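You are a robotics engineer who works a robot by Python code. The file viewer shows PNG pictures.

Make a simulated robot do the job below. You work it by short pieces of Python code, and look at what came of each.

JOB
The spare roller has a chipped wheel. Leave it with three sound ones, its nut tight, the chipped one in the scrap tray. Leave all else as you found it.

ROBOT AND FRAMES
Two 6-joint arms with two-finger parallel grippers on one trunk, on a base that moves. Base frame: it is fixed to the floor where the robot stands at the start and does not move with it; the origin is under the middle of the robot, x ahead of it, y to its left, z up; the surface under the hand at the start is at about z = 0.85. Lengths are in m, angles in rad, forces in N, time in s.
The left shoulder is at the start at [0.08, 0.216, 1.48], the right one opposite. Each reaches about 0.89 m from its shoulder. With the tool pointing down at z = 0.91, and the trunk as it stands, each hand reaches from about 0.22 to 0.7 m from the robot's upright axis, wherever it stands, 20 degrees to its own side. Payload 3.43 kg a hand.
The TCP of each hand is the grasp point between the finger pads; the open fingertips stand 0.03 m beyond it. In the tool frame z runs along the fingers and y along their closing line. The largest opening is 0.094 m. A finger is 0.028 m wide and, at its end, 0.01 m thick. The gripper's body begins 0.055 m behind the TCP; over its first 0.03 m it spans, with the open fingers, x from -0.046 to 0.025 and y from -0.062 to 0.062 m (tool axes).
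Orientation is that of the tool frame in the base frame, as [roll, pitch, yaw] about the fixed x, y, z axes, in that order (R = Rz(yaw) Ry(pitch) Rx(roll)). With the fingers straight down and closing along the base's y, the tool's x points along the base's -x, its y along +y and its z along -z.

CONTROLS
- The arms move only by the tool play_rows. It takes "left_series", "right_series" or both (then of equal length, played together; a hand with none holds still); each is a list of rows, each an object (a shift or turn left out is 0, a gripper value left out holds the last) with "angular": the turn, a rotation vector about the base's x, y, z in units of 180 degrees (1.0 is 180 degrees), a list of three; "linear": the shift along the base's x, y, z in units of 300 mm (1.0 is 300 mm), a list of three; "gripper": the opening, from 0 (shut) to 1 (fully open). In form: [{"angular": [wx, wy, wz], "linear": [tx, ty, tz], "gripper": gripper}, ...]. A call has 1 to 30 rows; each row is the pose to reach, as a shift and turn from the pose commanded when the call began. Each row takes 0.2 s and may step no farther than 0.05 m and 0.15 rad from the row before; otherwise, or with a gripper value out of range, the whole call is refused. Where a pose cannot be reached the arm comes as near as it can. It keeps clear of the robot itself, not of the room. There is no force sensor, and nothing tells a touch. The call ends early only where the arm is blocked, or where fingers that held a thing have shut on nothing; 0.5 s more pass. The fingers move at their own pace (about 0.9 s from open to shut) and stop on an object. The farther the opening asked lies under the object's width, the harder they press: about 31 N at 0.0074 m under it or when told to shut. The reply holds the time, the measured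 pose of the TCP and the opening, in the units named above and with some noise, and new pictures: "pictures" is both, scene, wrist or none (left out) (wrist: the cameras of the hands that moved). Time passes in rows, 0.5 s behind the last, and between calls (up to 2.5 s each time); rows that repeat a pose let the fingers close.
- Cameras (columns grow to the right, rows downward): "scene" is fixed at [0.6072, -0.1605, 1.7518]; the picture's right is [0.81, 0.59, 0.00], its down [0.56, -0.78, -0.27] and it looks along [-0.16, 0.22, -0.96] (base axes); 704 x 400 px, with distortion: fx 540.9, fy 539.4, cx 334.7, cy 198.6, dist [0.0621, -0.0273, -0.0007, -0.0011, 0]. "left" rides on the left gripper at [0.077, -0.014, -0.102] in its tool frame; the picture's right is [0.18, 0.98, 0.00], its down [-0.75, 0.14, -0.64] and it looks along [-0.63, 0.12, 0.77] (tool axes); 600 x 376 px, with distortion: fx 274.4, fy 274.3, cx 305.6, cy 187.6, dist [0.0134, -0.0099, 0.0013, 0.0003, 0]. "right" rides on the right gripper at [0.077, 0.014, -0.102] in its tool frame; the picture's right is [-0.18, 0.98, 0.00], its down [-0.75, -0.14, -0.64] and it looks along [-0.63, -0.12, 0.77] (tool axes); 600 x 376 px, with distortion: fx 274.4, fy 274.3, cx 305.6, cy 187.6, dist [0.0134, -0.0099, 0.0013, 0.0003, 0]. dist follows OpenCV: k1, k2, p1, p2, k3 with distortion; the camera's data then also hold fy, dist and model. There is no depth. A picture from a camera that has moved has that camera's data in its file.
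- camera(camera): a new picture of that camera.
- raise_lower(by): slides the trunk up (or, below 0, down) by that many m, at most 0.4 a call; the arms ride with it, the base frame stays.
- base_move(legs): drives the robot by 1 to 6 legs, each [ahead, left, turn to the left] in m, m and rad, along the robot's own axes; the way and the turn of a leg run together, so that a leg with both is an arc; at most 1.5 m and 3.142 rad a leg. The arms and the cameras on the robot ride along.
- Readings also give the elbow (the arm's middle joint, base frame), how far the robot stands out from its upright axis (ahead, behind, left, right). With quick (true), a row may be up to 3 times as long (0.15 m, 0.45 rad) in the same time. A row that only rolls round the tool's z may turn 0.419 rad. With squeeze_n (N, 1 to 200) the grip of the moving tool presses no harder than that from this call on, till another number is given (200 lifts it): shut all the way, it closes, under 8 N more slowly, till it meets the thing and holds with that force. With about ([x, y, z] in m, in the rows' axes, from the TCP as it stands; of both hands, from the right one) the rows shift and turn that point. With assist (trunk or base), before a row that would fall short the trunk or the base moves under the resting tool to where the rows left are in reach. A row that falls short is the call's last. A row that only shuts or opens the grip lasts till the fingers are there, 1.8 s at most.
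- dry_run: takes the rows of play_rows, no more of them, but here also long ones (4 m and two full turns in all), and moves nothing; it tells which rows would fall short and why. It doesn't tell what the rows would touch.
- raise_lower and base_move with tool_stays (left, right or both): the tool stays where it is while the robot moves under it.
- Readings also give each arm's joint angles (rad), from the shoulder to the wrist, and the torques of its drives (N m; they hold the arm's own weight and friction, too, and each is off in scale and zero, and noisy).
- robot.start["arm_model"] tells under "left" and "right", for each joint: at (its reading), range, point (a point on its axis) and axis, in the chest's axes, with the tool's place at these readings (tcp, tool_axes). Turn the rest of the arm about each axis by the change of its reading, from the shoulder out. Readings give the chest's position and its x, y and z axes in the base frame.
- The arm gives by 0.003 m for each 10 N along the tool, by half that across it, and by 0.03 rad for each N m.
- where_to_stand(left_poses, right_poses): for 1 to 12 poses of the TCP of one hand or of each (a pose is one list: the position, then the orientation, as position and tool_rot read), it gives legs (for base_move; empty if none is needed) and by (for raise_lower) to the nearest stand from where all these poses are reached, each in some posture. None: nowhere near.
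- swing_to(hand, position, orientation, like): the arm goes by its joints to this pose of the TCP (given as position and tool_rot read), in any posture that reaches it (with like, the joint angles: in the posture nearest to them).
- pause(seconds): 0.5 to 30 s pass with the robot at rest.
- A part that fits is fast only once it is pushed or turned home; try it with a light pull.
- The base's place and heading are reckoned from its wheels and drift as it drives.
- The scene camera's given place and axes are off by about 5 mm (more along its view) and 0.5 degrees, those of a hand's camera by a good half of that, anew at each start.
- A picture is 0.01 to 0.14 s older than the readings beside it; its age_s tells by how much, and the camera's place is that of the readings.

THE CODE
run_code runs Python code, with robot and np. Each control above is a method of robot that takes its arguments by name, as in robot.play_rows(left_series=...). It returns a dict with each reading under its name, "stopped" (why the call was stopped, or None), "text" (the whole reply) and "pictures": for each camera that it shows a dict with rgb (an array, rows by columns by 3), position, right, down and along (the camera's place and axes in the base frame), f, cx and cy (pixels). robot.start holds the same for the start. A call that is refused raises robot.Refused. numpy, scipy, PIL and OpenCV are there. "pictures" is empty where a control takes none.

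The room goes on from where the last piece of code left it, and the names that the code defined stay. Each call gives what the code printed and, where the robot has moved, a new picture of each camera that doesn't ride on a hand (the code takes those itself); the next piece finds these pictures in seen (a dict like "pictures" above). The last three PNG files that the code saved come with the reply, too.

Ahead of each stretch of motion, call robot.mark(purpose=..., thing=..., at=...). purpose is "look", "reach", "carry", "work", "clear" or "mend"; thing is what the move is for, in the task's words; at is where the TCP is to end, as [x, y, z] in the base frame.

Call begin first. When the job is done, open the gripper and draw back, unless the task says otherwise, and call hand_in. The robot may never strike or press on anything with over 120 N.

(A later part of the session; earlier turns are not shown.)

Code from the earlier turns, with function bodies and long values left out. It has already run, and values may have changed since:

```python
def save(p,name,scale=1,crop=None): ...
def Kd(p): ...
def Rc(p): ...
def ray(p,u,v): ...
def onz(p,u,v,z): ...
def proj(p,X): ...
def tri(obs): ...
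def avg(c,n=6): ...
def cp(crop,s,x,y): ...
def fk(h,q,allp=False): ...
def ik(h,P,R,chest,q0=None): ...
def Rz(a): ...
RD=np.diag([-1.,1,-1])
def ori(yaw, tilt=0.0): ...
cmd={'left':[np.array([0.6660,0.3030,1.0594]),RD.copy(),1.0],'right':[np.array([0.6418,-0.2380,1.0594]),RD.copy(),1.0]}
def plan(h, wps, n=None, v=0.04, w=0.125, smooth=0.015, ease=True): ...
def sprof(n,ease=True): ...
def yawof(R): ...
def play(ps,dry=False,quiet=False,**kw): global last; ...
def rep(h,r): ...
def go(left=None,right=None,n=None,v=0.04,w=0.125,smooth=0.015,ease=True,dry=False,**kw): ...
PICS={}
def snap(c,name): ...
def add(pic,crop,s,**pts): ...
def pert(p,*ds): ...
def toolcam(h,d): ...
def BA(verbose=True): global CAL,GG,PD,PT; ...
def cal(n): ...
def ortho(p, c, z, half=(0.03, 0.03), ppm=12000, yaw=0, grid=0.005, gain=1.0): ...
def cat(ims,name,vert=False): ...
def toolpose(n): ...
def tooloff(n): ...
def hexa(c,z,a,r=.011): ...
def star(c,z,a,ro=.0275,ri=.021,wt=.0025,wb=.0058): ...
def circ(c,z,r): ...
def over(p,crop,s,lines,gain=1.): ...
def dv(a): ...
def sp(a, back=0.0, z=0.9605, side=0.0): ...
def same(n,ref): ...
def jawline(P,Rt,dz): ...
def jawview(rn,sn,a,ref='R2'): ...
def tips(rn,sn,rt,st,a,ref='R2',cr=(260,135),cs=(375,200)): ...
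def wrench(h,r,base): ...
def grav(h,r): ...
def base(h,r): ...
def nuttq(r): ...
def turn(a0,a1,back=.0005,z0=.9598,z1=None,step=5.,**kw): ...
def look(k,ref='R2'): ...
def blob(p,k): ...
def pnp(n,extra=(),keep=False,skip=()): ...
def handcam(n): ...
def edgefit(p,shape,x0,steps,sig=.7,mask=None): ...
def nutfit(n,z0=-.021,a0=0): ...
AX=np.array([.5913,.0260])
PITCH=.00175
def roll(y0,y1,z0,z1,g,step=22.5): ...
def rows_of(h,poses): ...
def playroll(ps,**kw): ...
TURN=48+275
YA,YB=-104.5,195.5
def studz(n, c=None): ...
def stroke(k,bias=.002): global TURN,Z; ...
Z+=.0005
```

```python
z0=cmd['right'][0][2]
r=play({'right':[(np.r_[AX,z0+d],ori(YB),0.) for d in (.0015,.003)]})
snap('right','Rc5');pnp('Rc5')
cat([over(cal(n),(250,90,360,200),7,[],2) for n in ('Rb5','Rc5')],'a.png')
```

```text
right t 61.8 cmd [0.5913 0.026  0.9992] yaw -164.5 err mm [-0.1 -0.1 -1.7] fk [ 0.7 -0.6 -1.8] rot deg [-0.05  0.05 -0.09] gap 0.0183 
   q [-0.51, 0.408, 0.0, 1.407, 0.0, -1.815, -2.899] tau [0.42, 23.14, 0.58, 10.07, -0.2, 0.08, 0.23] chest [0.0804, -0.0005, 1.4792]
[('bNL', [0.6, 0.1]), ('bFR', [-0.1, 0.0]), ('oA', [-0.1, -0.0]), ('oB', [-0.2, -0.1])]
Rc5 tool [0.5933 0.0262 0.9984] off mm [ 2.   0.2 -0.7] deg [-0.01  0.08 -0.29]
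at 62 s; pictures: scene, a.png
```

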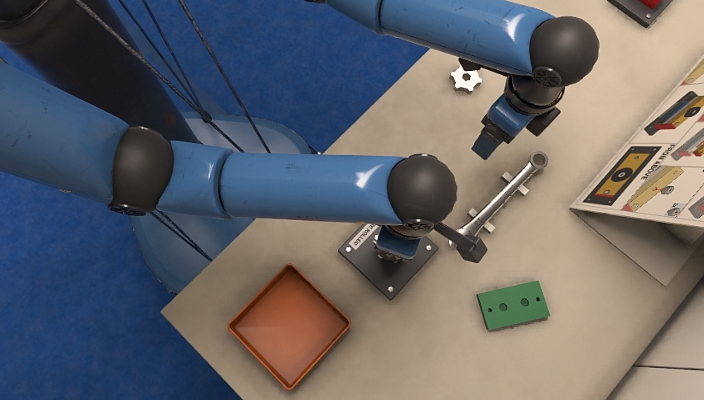

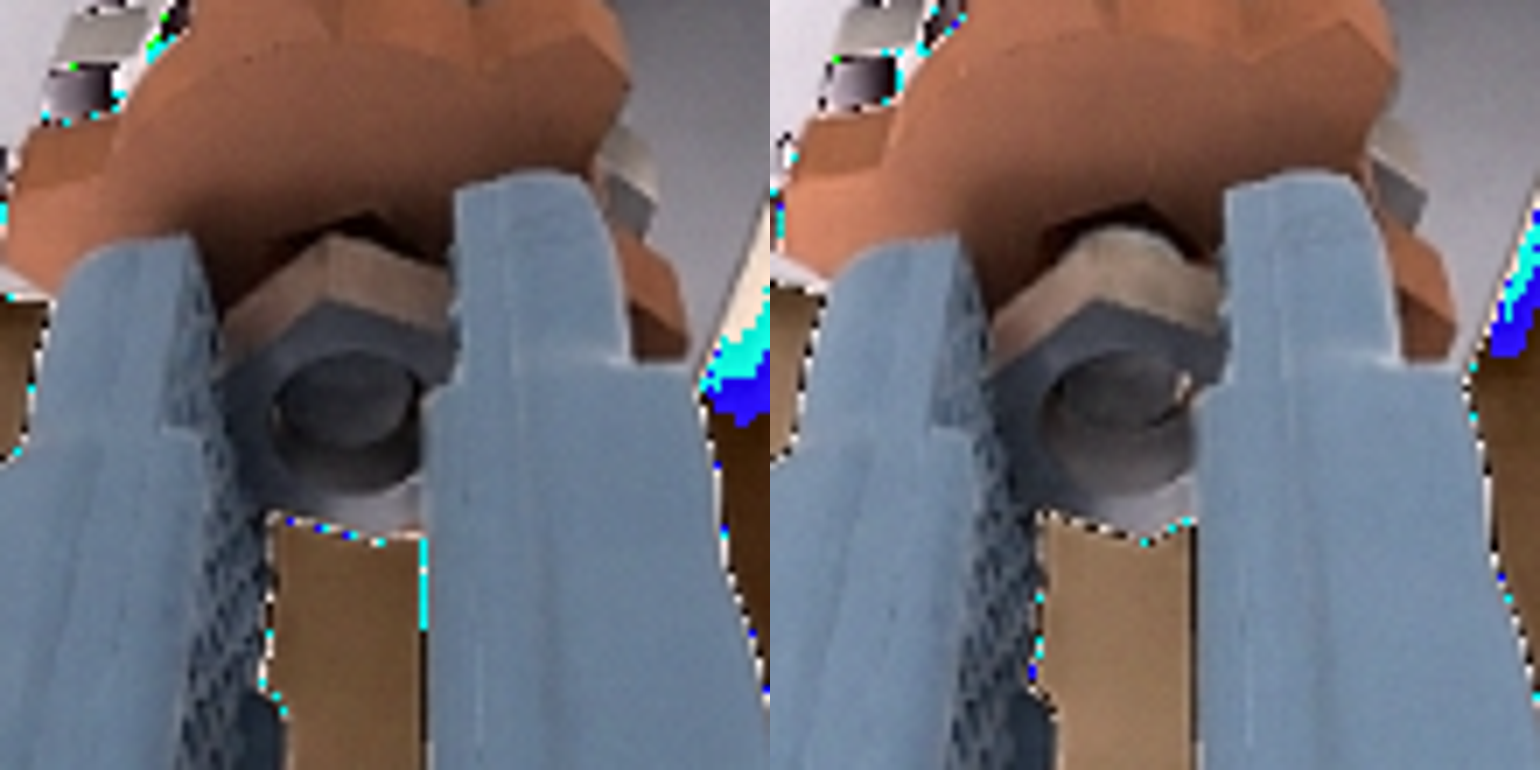

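```python
NUT=np.array([.5925,.0269]);ZN_FREE=.9942
robot.mark(purpose='reach',thing='chipped wheel',at=[.5925,.0269,.967])
z0=cmd['right'][0][2]
pre=[(np.r_[AX,z0+d],ori(YB),0.) for d in (.006,.016)]
keep=cmd['right'];cmd['right']=list(pre[-1]);fr,n=plan('right',[(np.r_[AX,1.025],None,None),([.59,-.37,1.03],ori(142),None)]);cmd['right']=keep
pr=pre+[fr(s) for s in sprof(n)]
fl,_=plan('left',[([.61,.14,1.017],None,None),(np.r_[NUT,1.012],ori(-8),.8)])
pl=[fl(s) for s in sprof(len(pr))**1.4]
play({'left':pl,'right':pr},dry=True)
r=play({'left':pl,'right':pr})
snap('left','L14');pnp('L14',keep=True);snap('right','R14')
save(PICS['L14'],'a.png',2)
cat([over(cal('L14'),(255,60,365,170),7,[],1.5),ortho(cal('L14'),NUT,.954,(.033,.033),11000,-8,gain=1.5)],'b.png');save(PICS['R14'],'c.png',1)
```

```text
14 every row is in reach
left t 65.2 cmd [0.5925 0.0269 1.012 ] yaw -8.0 err mm [-1.2 -1.5 -0.3] fk [-0.6 -2.4 -0.2] rot deg [0.1  0.04 0.06] gap 0.0741 
   q [-0.417, 0.349, 0.0, 1.543, -0.003, -1.892, 0.278] tau [-0.25, 12.32, -1.07, 7.31, 0.03, 0.15, -0.19] chest [0.0806, -0.0006, 1.4792]
right t 65.2 cmd [ 0.59 -0.37  1.03] yaw 142.0 err mm [-1.  -0.2  0.9] fk [-0.8 -0.5  0.2] rot deg [0.22 0.04 0.01] gap 0.0183 
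   q [0.346, 0.318, 0.0, 1.649, 0.002, -1.967, -2.822] tau [-0.27, 19.23, 0.48, 10.15, -0.09, 0.1, 0.14] chest [0.0806, -0.0006, 1.4792]
[('bNL', [-0.7, -0.0]), ('bFR', [0.1, -0.2]), ('oA', [0.2, 0.0]), ('oB', [0.1, 0.2]), ('gs1', [0.0, -0.0])]
L14 tool [0.5909 0.0257 1.0117] off mm [-1.6 -1.2 -0.3] deg [0.25 0.03 0.13]
at 65 s; pictures: scene, a.png, b.png, c.png
```

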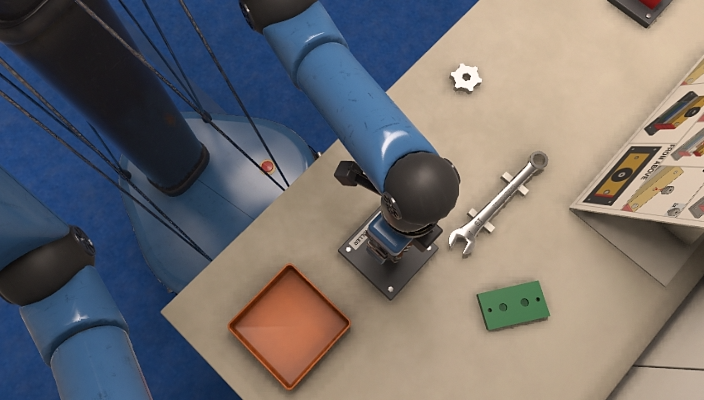

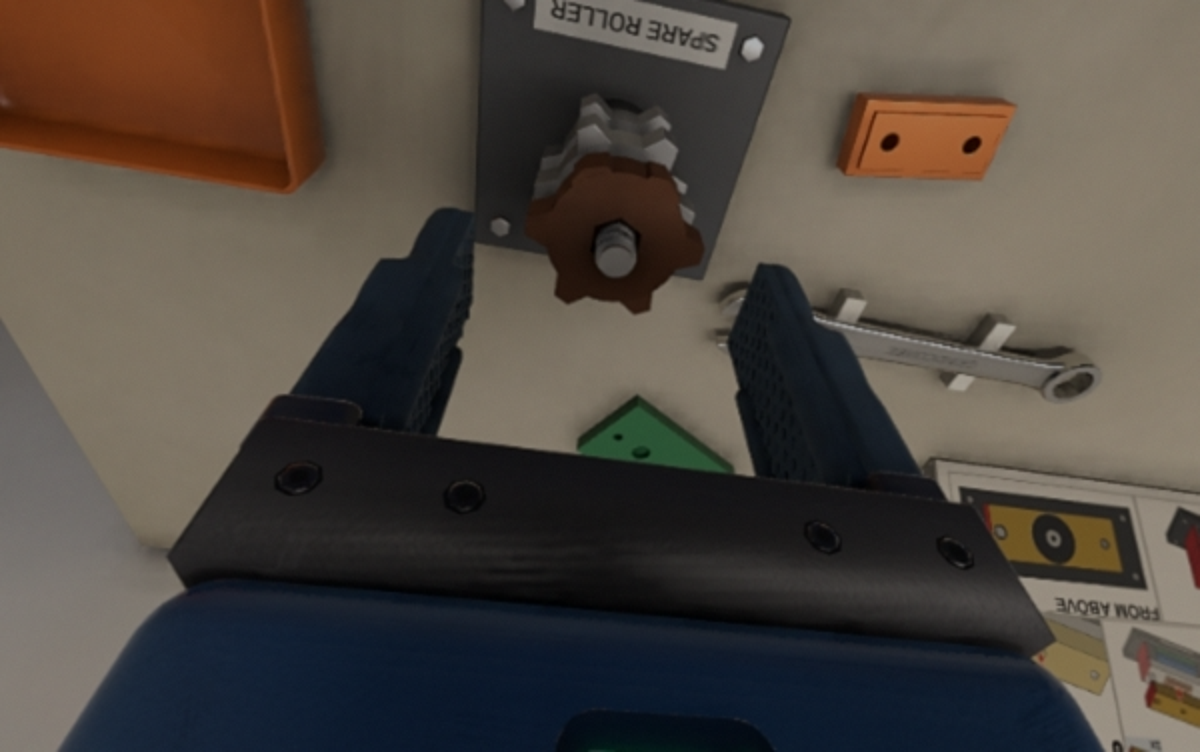

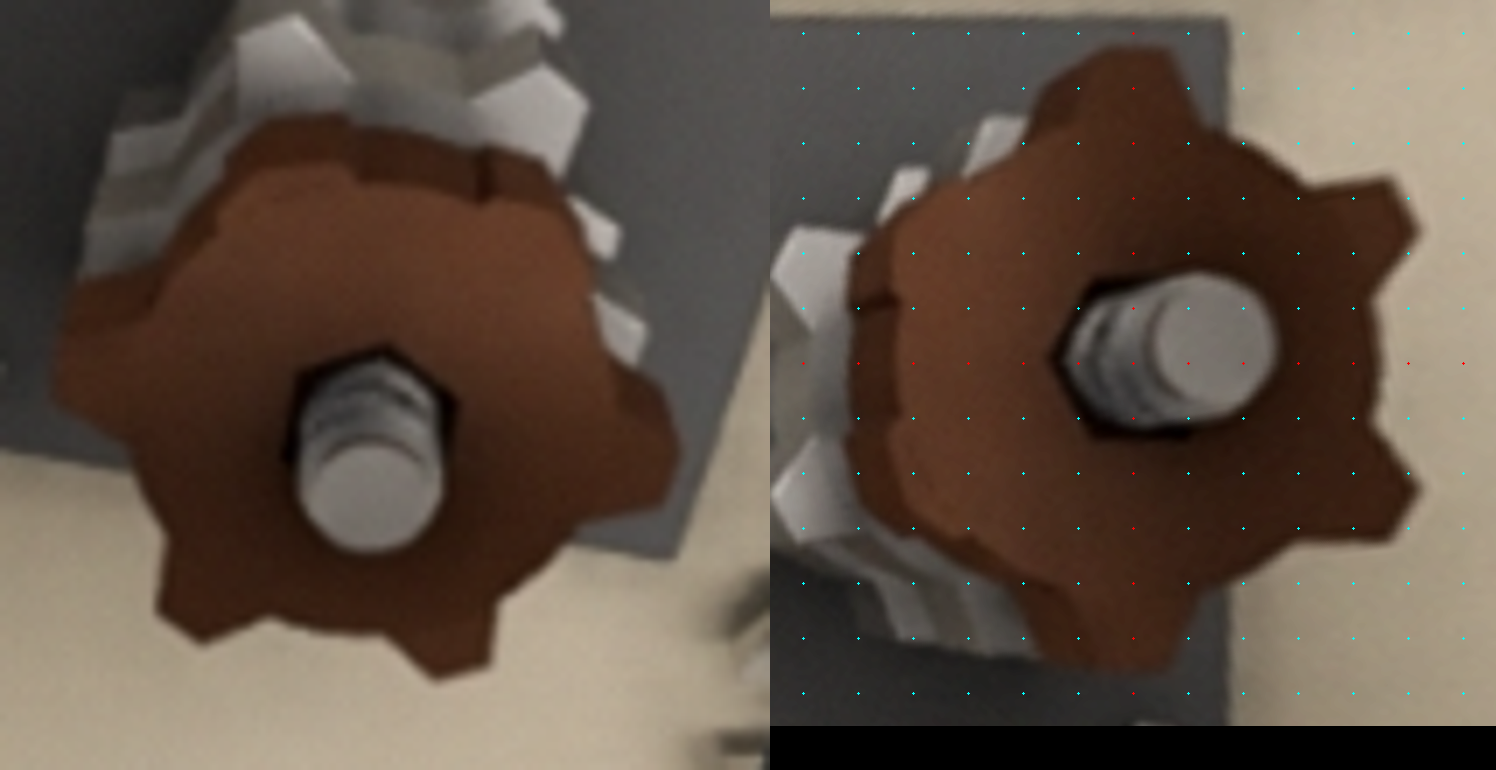

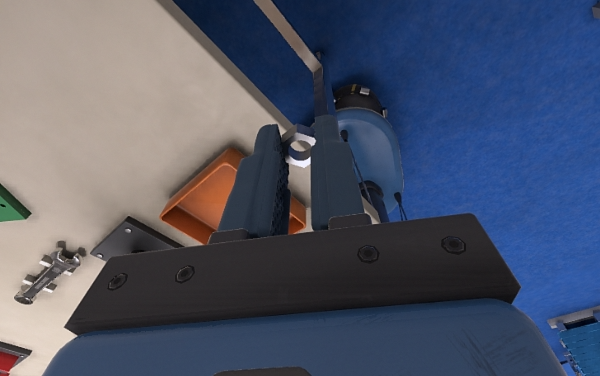

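```python
def star(c,z,a,ro=.0282,ri=.0218,wt=.0027,wb=.0056):
    pts=[]
    for k in range(6):
        ca,sa=np.cos(np.radians(a+60*k)),np.sin(np.radians(a+60*k));xb=np.sqrt(ri**2-wb**2)
        for x,y in ((xb,-wb),(ro,-wt),(ro,wt),(xb,wb),(ri*.866,ri*.5)): pts.append([c[0]+ca*x-sa*y,c[1]+sa*x+ca*y,z])
    return np.array(pts+[pts[0]])
LAX=np.array([.5943,.028]);p=np.r_[LAX,.9705]
f,n=plan('left',[(p,ori(-8),.76)],v=.02)
r=play({'left':[f(s) for s in sprof(n)]+[(p,ori(-8),0.)]});print(wrench('left',r,base('left',r)))
snap('left','L15');pnp('L15')
cat([over(cal('L15'),(225,90,385,230),5,[],1.5),ortho(handcam('L15'),[0,0],-.0165,(.033,.033),11000,0,gain=1.5)],'b.png')
```

```text
left t 68.1 cmd [0.5943 0.028  0.9705] yaw -8.0 err mm [ 0.5 -0.1  0.5] fk [-0.2 -1.4 -0.1] rot deg [-0.02  0.12  0.06] gap 0.0561 
   q [-0.41, 0.335, 0.0, 1.433, -0.002, -1.77, 0.271] tau [0.13, 12.5, -0.82, 7.6, -0.42, -0.08, -0.2] chest [0.0809, -0.0011, 1.4792]
[-0.1098  1.5705  0.3496  0.104   0.0215 -0.03  ]
[('bNL', [-0.5, 0.1]), ('oA', [0.3, -0.1]), ('oB', [0.1, 0.1])]
L15 tool [0.5933 0.027  0.9712] off mm [-1.  -1.   0.7] deg [0.2  0.04 0.12]
at 68 s; pictures: scene, b.png
```

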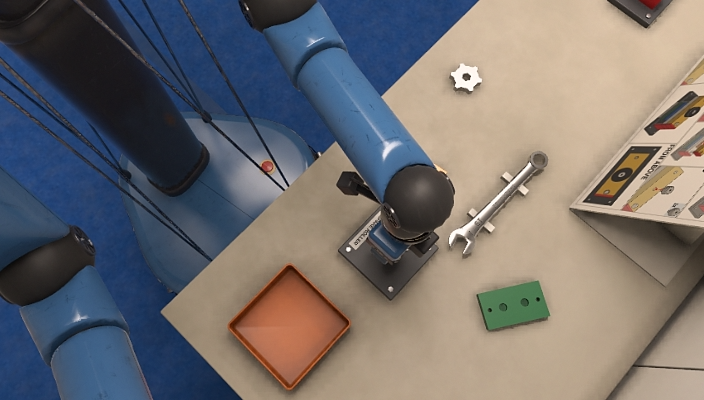

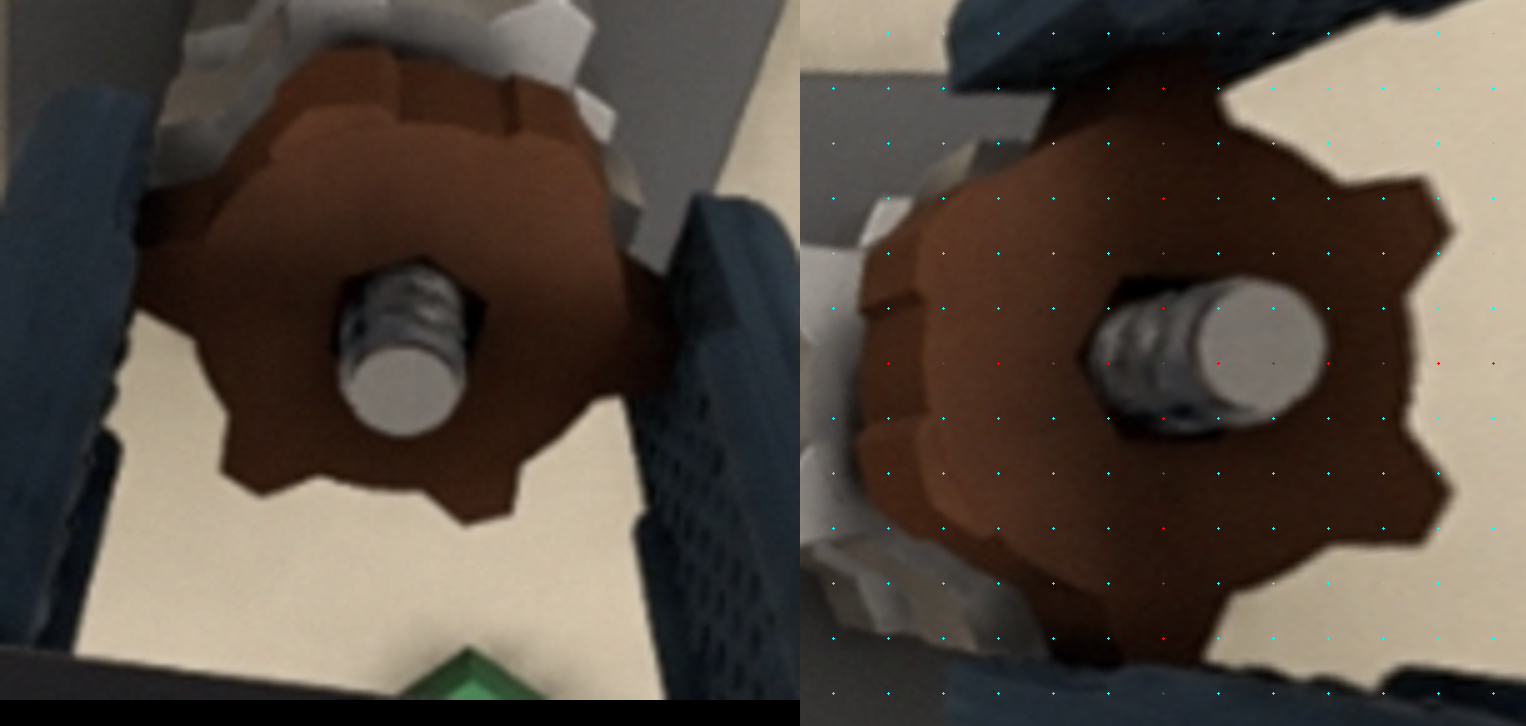

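```python
print(tri([(cal('S0'),350.5,324.5),(cal('L14'),145,96),(cal('R0'),439,90),(cal('R10'),198,170)]))
TC=np.array([onz(cal('S0'),*uv,.88) for uv in [(290,264),(351,324),(228,326),(289,390)]]);TR=TC.mean(0);print(TC,TR)
robot.mark(purpose='carry',thing='chipped wheel to the scrap tray',at=[TR[0],TR[1],.886])
pre=[(np.r_[LAX+[0,-.0002],.9705+d],ori(-8),0.) for d in (.003,.009,.017,.027,.038)]
keep=cmd['left'];cmd['left']=list(pre[-1]);f,n=plan('left',[(np.r_[LAX,1.016],None,None),([.568,-.06,1.01],None,None),([TR[0],TR[1],.945],None,None)],v=.035,smooth=.01);cmd['left']=keep
pl=pre+[f(s) for s in sprof(n)]
play({'left':pl+[(np.r_[TR[:2],.886],ori(-8),0.)]},dry=True)
r=play({'left':pl})
snap('left','L16');snap('scene','S16');snap('right','R16')
save(PICS['L16'],'a.png',2);save(PICS['S16'],'b.png',12,(360,205,430,275));save(PICS['R16'],'c.png',4,(60,130,330,330))
```

```text
(array([ 0.612 , -0.1098,  0.8847]), [array([-0.1, -0.7]), array([-0.5,  1.1]), array([-0.9, -0.1]), array([ 0.4, -0.3])])
[[ 0.4794 -0.0896  0.88  ]
 [ 0.613  -0.1092  0.88  ]
 [ 0.4596 -0.2224  0.88  ]
 [ 0.5927 -0.242   0.88  ]] [ 0.5362 -0.1658  0.88  ]
15 every row is in reach
left t 71.4 cmd [ 0.5362 -0.1658  0.945 ] yaw -8.0 err mm [-1.7 -1.   1.2] fk [-0.7 -1.8  0.5] rot deg [ 0.28  0.08 -0.06] gap 0.0561 
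   q [-0.796, 0.543, 0.0, 1.025, -0.002, -1.573, 0.656] tau [-0.49, 16.09, -1.24, 7.87, 0.03, 0.18, -0.17] chest [0.0808, -0.001, 1.4792]
at 71 s; pictures: scene, a.png, b.png, c.png
```

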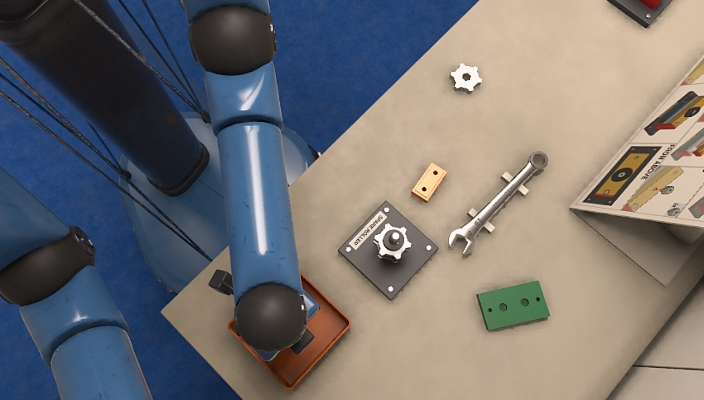

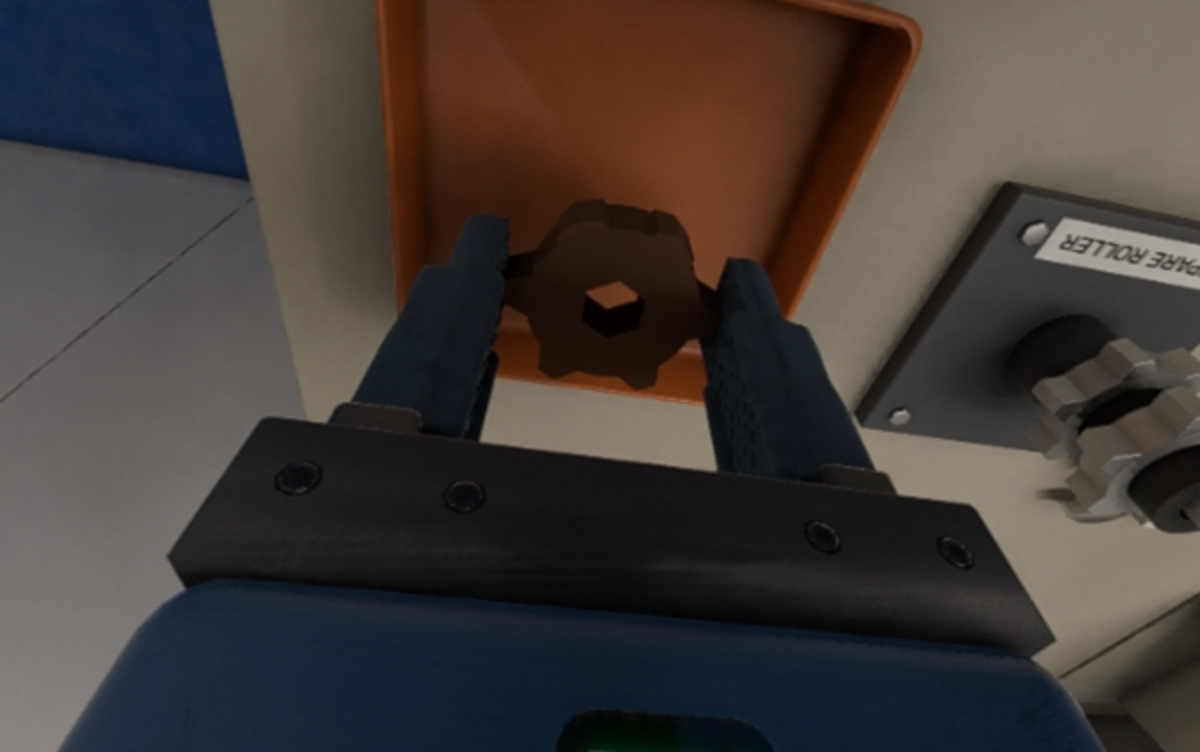

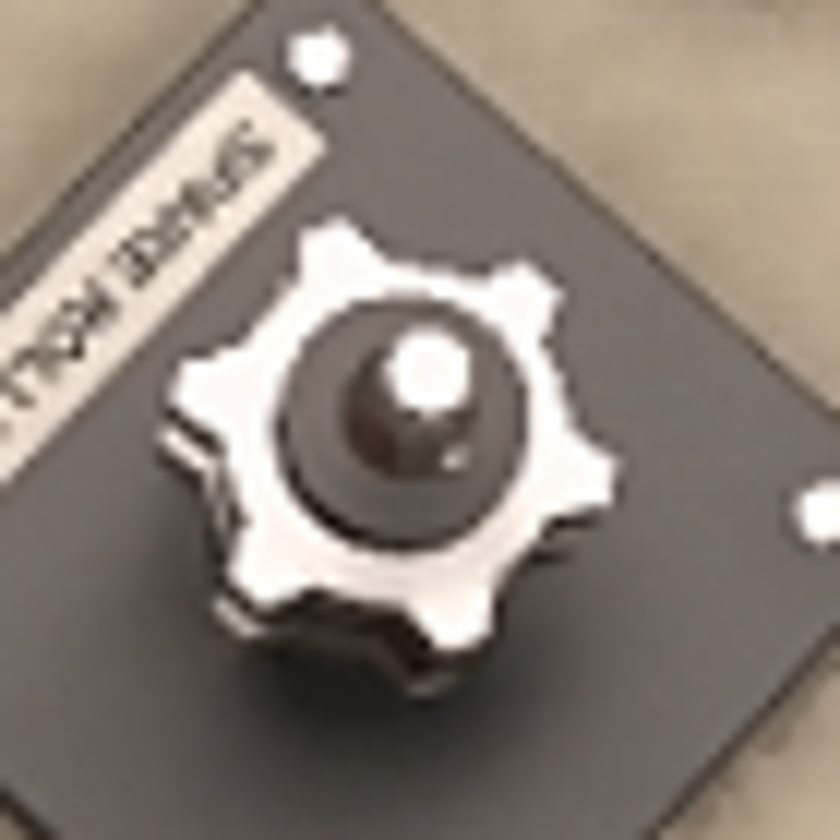

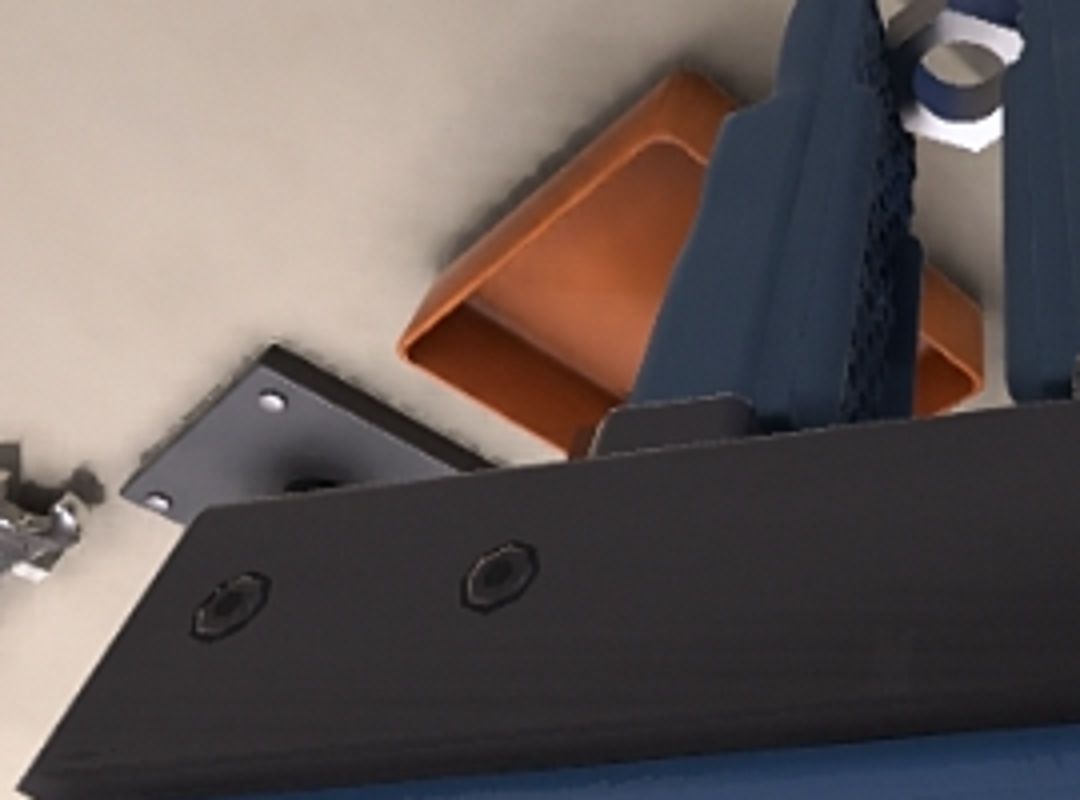

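```python
p=np.array([TR[0]+.001,TR[1],.8845])
f,n=plan('left',[(p+[0,0,.003],None,None)],v=.022)
r=play({'left':[f(s) for s in sprof(n)]+[(p,ori(-8),0.)]});print(wrench('left',r,base('left',r)))
c=onz(cal('S16'),466,76.5,.864)
x,s=edgefit(cal('S16'),lambda x:star(x[:2],.864,x[2]),[c[0],c[1],22],[.002,.002,30],sig=.5);print(c,x,s);NW=x
over(cal('S16'),(440,52,492,104),14,[star(x[:2],.864,x[2]),hexa(x[:2],.864,x[2]+30,.0083)]).save('a.png')
snap('left','L17');save(PICS['L17'],'b.png',2)
```

```text
left t 72.8 cmd [ 0.5372 -0.1658  0.8845] yaw -8.0 err mm [-1.2  0.4 -1.3] fk [-0.1 -0.7 -0.4] rot deg [-0.16 -0.04  0.06] gap 0.0561 
   q [-0.792, 0.604, 0.0, 0.721, 0.0, -1.323, 0.653] tau [-0.8, 16.26, -1.05, 7.45, -0.07, 0.12, -0.21] chest [0.0809, -0.0009, 1.4792]
[-0.1777 -0.5117  0.8785  0.1125 -0.0293 -0.0398]
[0.5298 0.368  0.864 ] [ 0.5299  0.3676 20.6922] -11.332227770958935
at 73 s; pictures: scene, a.png, b.png
```

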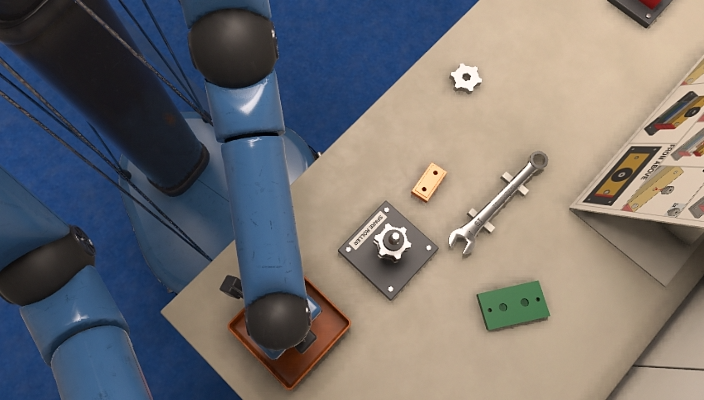

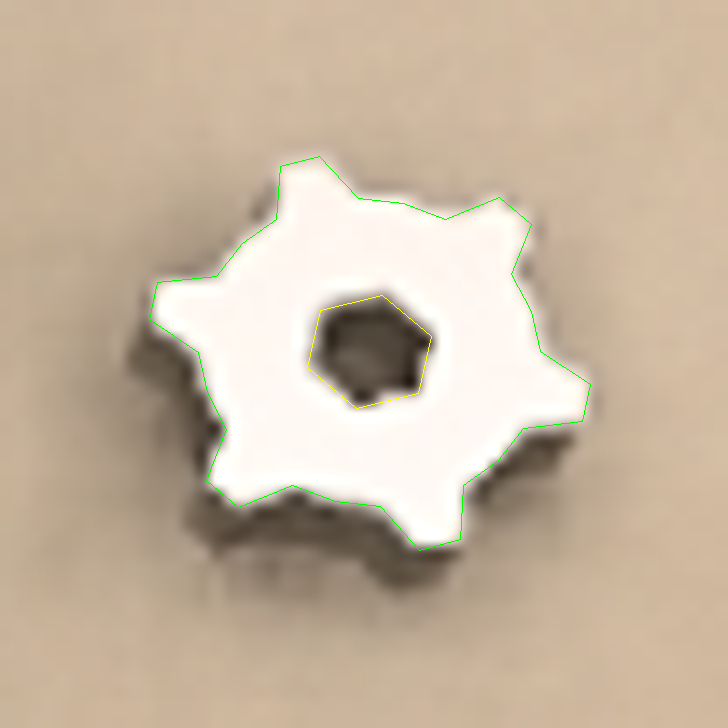

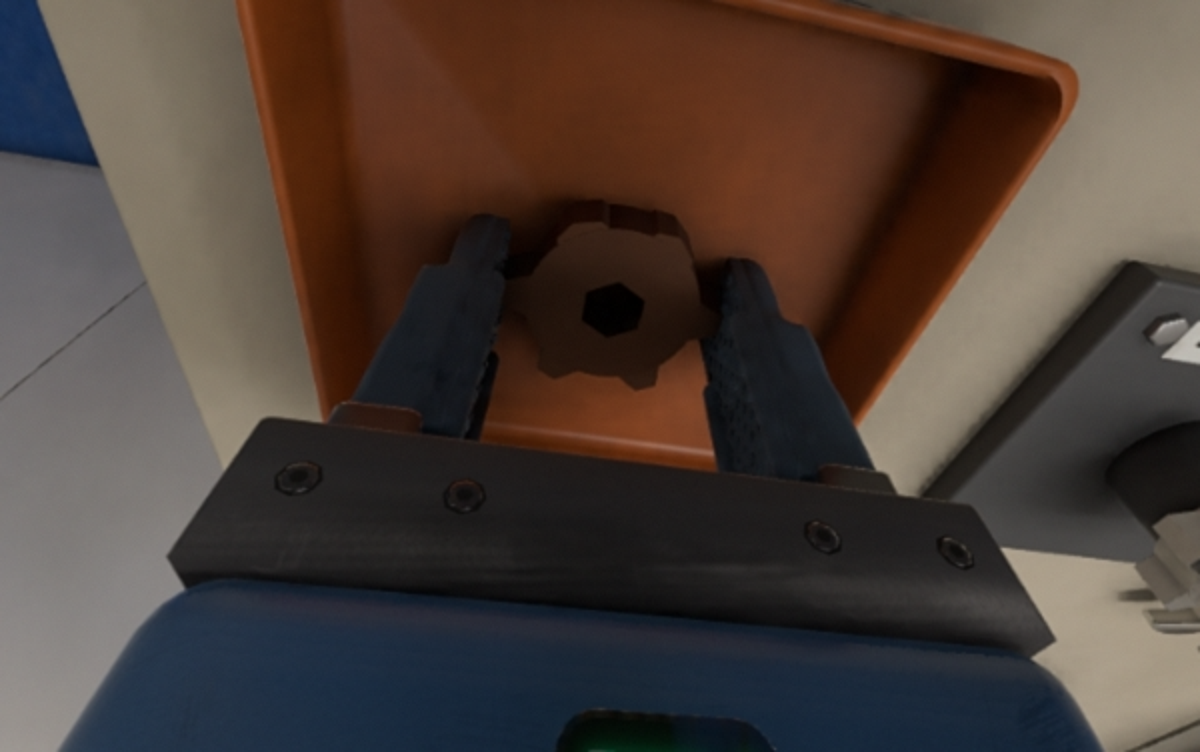

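```python
p=cmd['left'][0].copy()
robot.mark(purpose='clear',thing='chipped wheel in the scrap tray',at=(p+[0,0,.05]).tolist())
r=play({'left':[(p,ori(-8),.74)]},quiet=True)
robot.mark(purpose='reach',thing='new wheel',at=[NW[0],NW[1],.883])
r=go(left=[(p+[0,0,.06],None,.74),([.525,-.04,.99],None,.78),([.525,.15,.99],None,None),([NW[0]+.001,NW[1],.935],ori(NW[2]-30),.8)],v=.045,smooth=.025)
snap('left','L18');tooloff('L18');snap('scene','S18')
x,s=edgefit(handcam('L18'),lambda x:star(x[:2],x[2],x[3]),[0,0,-.071,30],[.004,.004,.003,5]);print(x,s)
cat([over(handcam('L18'),(240,40,380,180),6,[star(x[:2],x[2],x[3]),hexa(x[:2],x[2],x[3]+30,.0083)])],'a.png')
```

```text
left t 78.1 cmd [0.5309 0.3676 0.935 ] yaw -9.3 err mm [-0.3 -0.4 -0. ] fk [ 0.2 -1.1 -0.7] rot deg [0.04 0.05 0.28] gap 0.0752 
   q [0.387, 0.124, 0.0, 1.609, -0.002, -1.735, -0.545] tau [-0.35, 9.13, -1.15, 7.02, -0.04, 0.19, -0.26] chest [0.0806, -0.0007, 1.4792]
L18 tool [0.5293 0.3673 0.9347] off mm [-1.6 -0.3 -0.3] deg [0.08 0.28 0.36]
[-0.0016  0.0018 -0.0698 29.6531] -5.1502665907844465
at 78 s; pictures: scene, a.png
```

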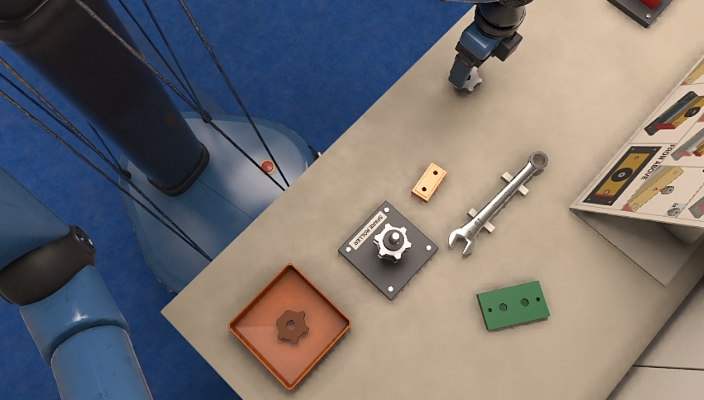

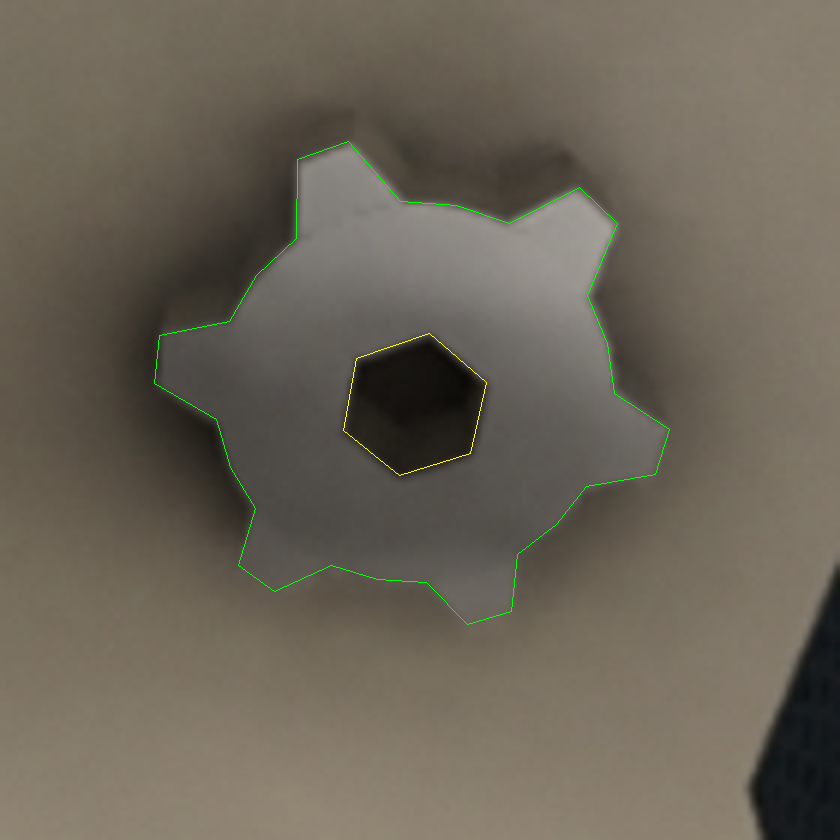

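```python
mk=np.ones(30,bool);mk[10:13]=False;mk[15:18]=False;mk[5:8]=False;mk[20:23]=False
xo,s=edgefit(handcam('L16'),lambda x:star(x[:2],x[2],x[3]),[0.0007,0,-.0168,30],[.001,.001,.001,3],mask=np.isin(np.arange(30),[0,1,2,3,4,23,24,25,26,27,28,29]));print('old',xo,s)
xb,s=edgefit(handcam('L17'),lambda x:hexa(x[:2],xo[2],x[2],x[3]),[0.0007,0,0,.0083],[.001,.001,3,.0003]);print('old bore',xb,s)
p=cmd['left'][0]+Rz(np.radians(-9.3))@np.array([x[0]-.0004,x[1]-.0002,x[2]+.0180]);print(p)
f,n=plan('left',[(p+[0,0,.02],ori(-9.6),.77),(p,None,.75)],v=.02)
r=play({'left':[f(s) for s in sprof(n)]+[(p,ori(-9.6),0.)]})
assert .053<r['left_finger_gap']<.058
robot.mark(purpose='carry',thing='new wheel onto the roller',at=[NUT[0],NUT[1],.972])
r=go(left=[(p+[0,0,.04],None,None),([.575,.13,1.017],None,None),(np.r_[LAX+[-.002,.012],1.015],ori(-8),None),(np.r_[LAX,1.007],None,None)],v=.04,smooth=.02)
snap('left','L19');pnp('L19')
xn,s=edgefit(handcam('L19'),lambda x:star(x[:2],x[2],x[3]),[0,0,-.018,30],[.002,.002,.002,4],mask=~np.isin(np.arange(30),[5,6,7,20,21,22]));print('new',xn,s)
cat([over(handcam('L19'),(240,80,380,210),6,[star(xn[:2],xn[2],xn[3]),hexa(xn[:2],xn[2],xn[3]+30,.0083)],1.3),over(cal('L19'),(240,80,380,210),6,[circ(NUT,.9683,.0052)],1.3)],'a.png')
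```

```text
old [-0.0026 -0.0002 -0.0122 29.6646] -5.103418196488486
old bore [-0.0022 -0.0001 -0.7502  0.0084] -4.328079844578355
[0.5291 0.3696 0.8832]
left t 80.4 cmd [0.5291 0.3696 0.8832] yaw -9.6 err mm [-0.6  0.4  0.3] fk [-0.6 -1.4 -0.7] rot deg [-0.17  0.2   0.06] gap 0.0561 
   q [0.394, 0.127, 0.0, 1.443, 0.0, -1.576, -0.562] tau [-0.82, 8.65, -1.16, 7.01, -0.12, 0.15, -0.11] chest [0.0804, -0.0006, 1.4792]
left t 83.4 cmd [0.5943 0.028  1.007 ] yaw -8.0 err mm [ 0.4 -0.4 -1.2] fk [ 1.3 -0.8 -0.5] rot deg [ 0.03  0.05 -0.11] gap 0.0561 
   q [-0.408, 0.353, 0.0, 1.52, 0.0, -1.874, 0.267] tau [-0.17, 12.54, -1.13, 8.1, 0.01, 0.08, -0.23] chest [0.0807, -0.0004, 1.4792]
[('bNL', [-0.7, 0.0]), ('oA', [0.2, 0.0]), ('oB', [0.2, 0.0]), ('gs1', [0.1, -0.1])]
L19 tool [0.5944 0.0277 1.0064] off mm [ 0.1 -0.3 -0.6] deg [ 0.13  0.13 -0.04]
new [ 0.0005 -0.0001 -0.0184 29.7037] -4.801173597622625
at 83 s; pictures: scene, a.png
```

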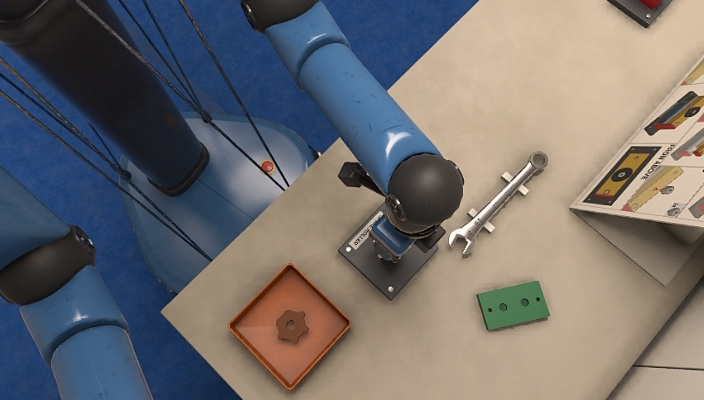

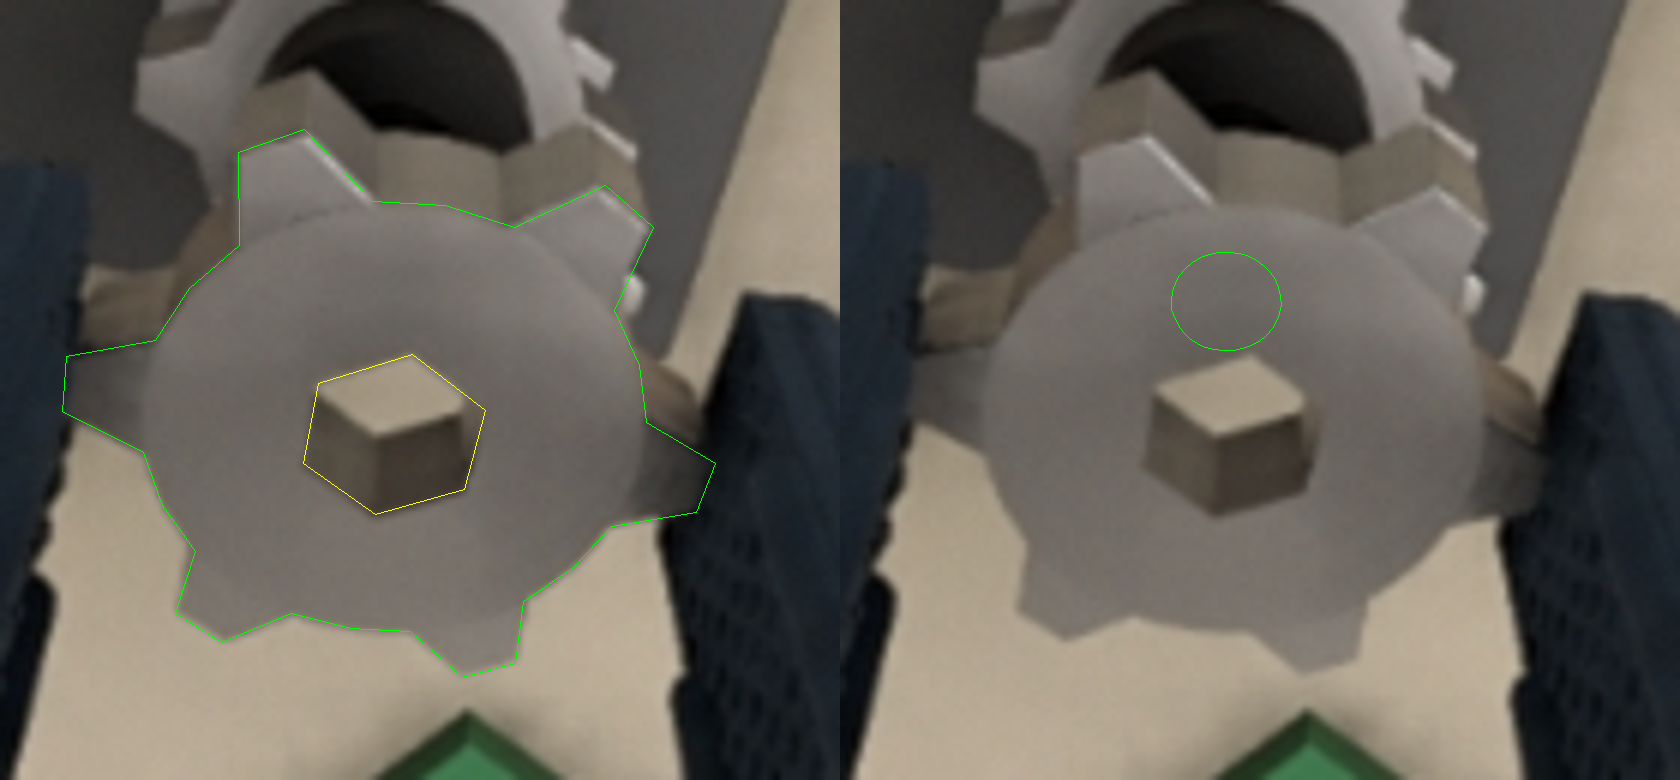

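```python
for n in ('L14','L15','R10','R11','S16'):
    x,s=edgefit(cal(n),lambda x:circ(x[:2],.9683,x[2])[::2],[NUT[0],NUT[1],.0052],[.001,.001,.0002],sig=.5);print(n,x,s)
P,Rt=toolpose('L19');print('bore',P+Rt@RD@np.r_[xn[:2],xn[2]-.014])
P,Rt=toolpose('L15');x,s=edgefit(handcam('L15'),lambda x:star(x[:2],.954-P[2],x[2]),[0.0007,0,30],[.001,.001,3],mask=np.isin(np.arange(30),[0,1,2,3,4,23,24,25,26,27,28,29]));print('old',x,P+Rt@RD@np.r_[x[:2],.954-P[2]])
cat([ortho(cal(n),NUT,.928,(.033,.033),11000,-8,gain=1.3) for n in ('L14','L19')],'a.png')
```

```text
L14 [0.5925 0.0272 0.0051] -5.784863464246473
L15 [0.5925 0.0268 0.0051] -6.6130195211119105
R10 [0.5924 0.0269 0.0049] -6.359595251166624
R11 [0.5927 0.0278 0.0053] -5.358899438907151
S16 [0.5927 0.0267 0.005 ] -12.84944056025208
bore [0.5948 0.0277 0.974 ]
old [ 0.0017  0.0003 30.0181] [0.595  0.0271 0.954 ]
at 83 s; pictures: a.png
```

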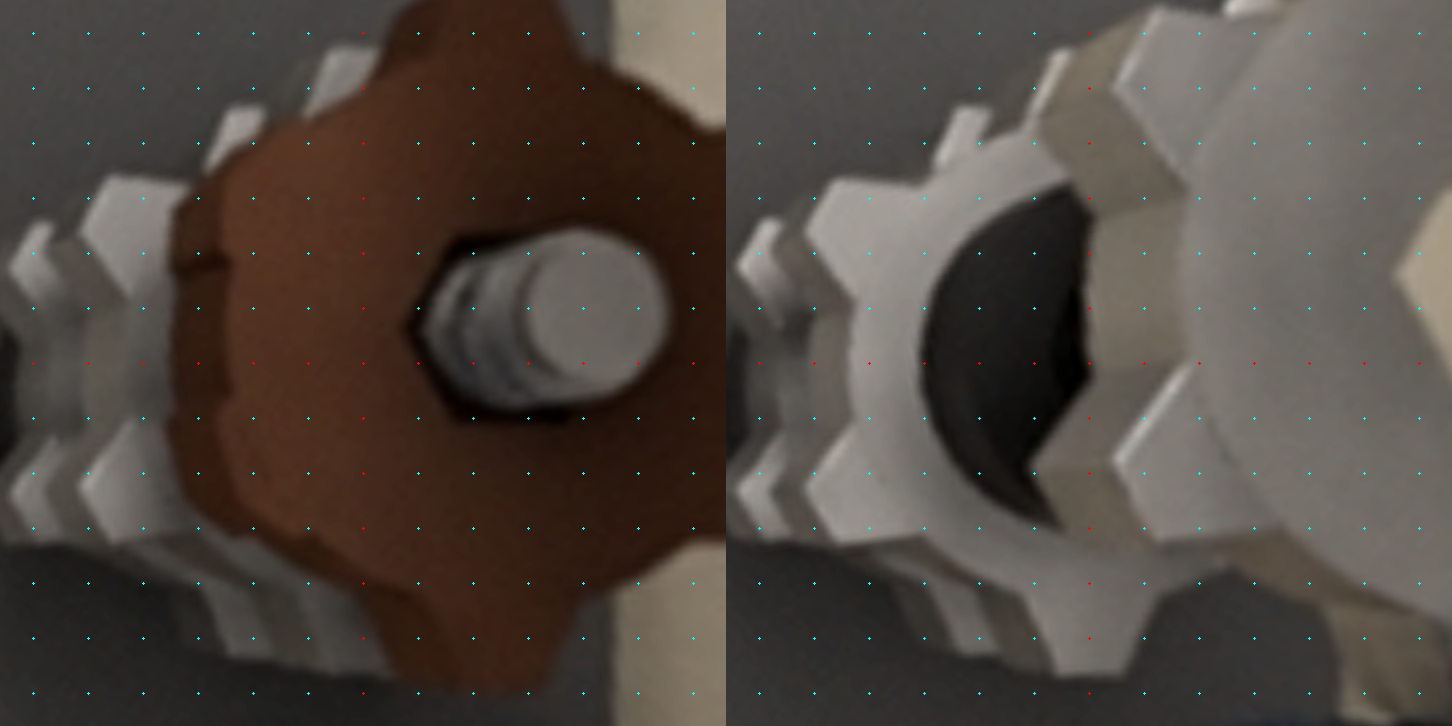

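```python
LAX=LAX+[-.0016,-.0006]
r=play({'left':[(np.r_[LAX,z],ori(-7.8),0.) for z in (1.005,1.001,.996,.992,.990)]});print(wrench('left',r,base('left',r)))
snap('left','L20');pnp('L20');P,Rt=toolpose('L20')
x,s=edgefit(handcam('L20'),lambda x:circ(x[:2],.9683-P[2],.0051)[::2],[0,0],[.0015,.0015],sig=.5,mask=np.isin(np.arange(18),[0,1,2,3,4,5,12,13,14,15,16,17]));print(x,s)
cat([over(handcam('L20'),(240,80,380,210),6,[hexa(xn[:2],xn[2],xn[3]+30,.0083),circ(x,.9683-P[2],.0051)],1.3),ortho(handcam('L20'),xn[:2],xn[2],(.015,.015),25000,0,gain=1.3)],'a.png')
```

```text
left t 84.7 cmd [0.5927 0.0274 0.99  ] yaw -7.8 err mm [-0.3 -0.1  0.4] fk [ 0.1 -1.3  0.7] rot deg [0.06 0.17 0.26] gap 0.0561 
   q [-0.412, 0.339, 0.0, 1.491, 0.0, -1.831, 0.279] tau [-0.64, 12.65, -1.11, 7.69, -0.07, 0.16, -0.18] chest [0.0808, -0.0007, 1.4792]
[-0.6311 -0.0249  0.0374  0.005  -0.1621 -0.0101]
[('bNL', [-0.3, 0.0]), ('oA', [0.3, -0.1]), ('oB', [0.1, 0.1])]
L20 tool [0.5911 0.0267 0.9907] off mm [-1.6 -0.7  0.7] deg [0.18 0.19 0.28]
[0.0014 0.0001] -7.219224253568778
at 85 s; pictures: scene, a.png
```

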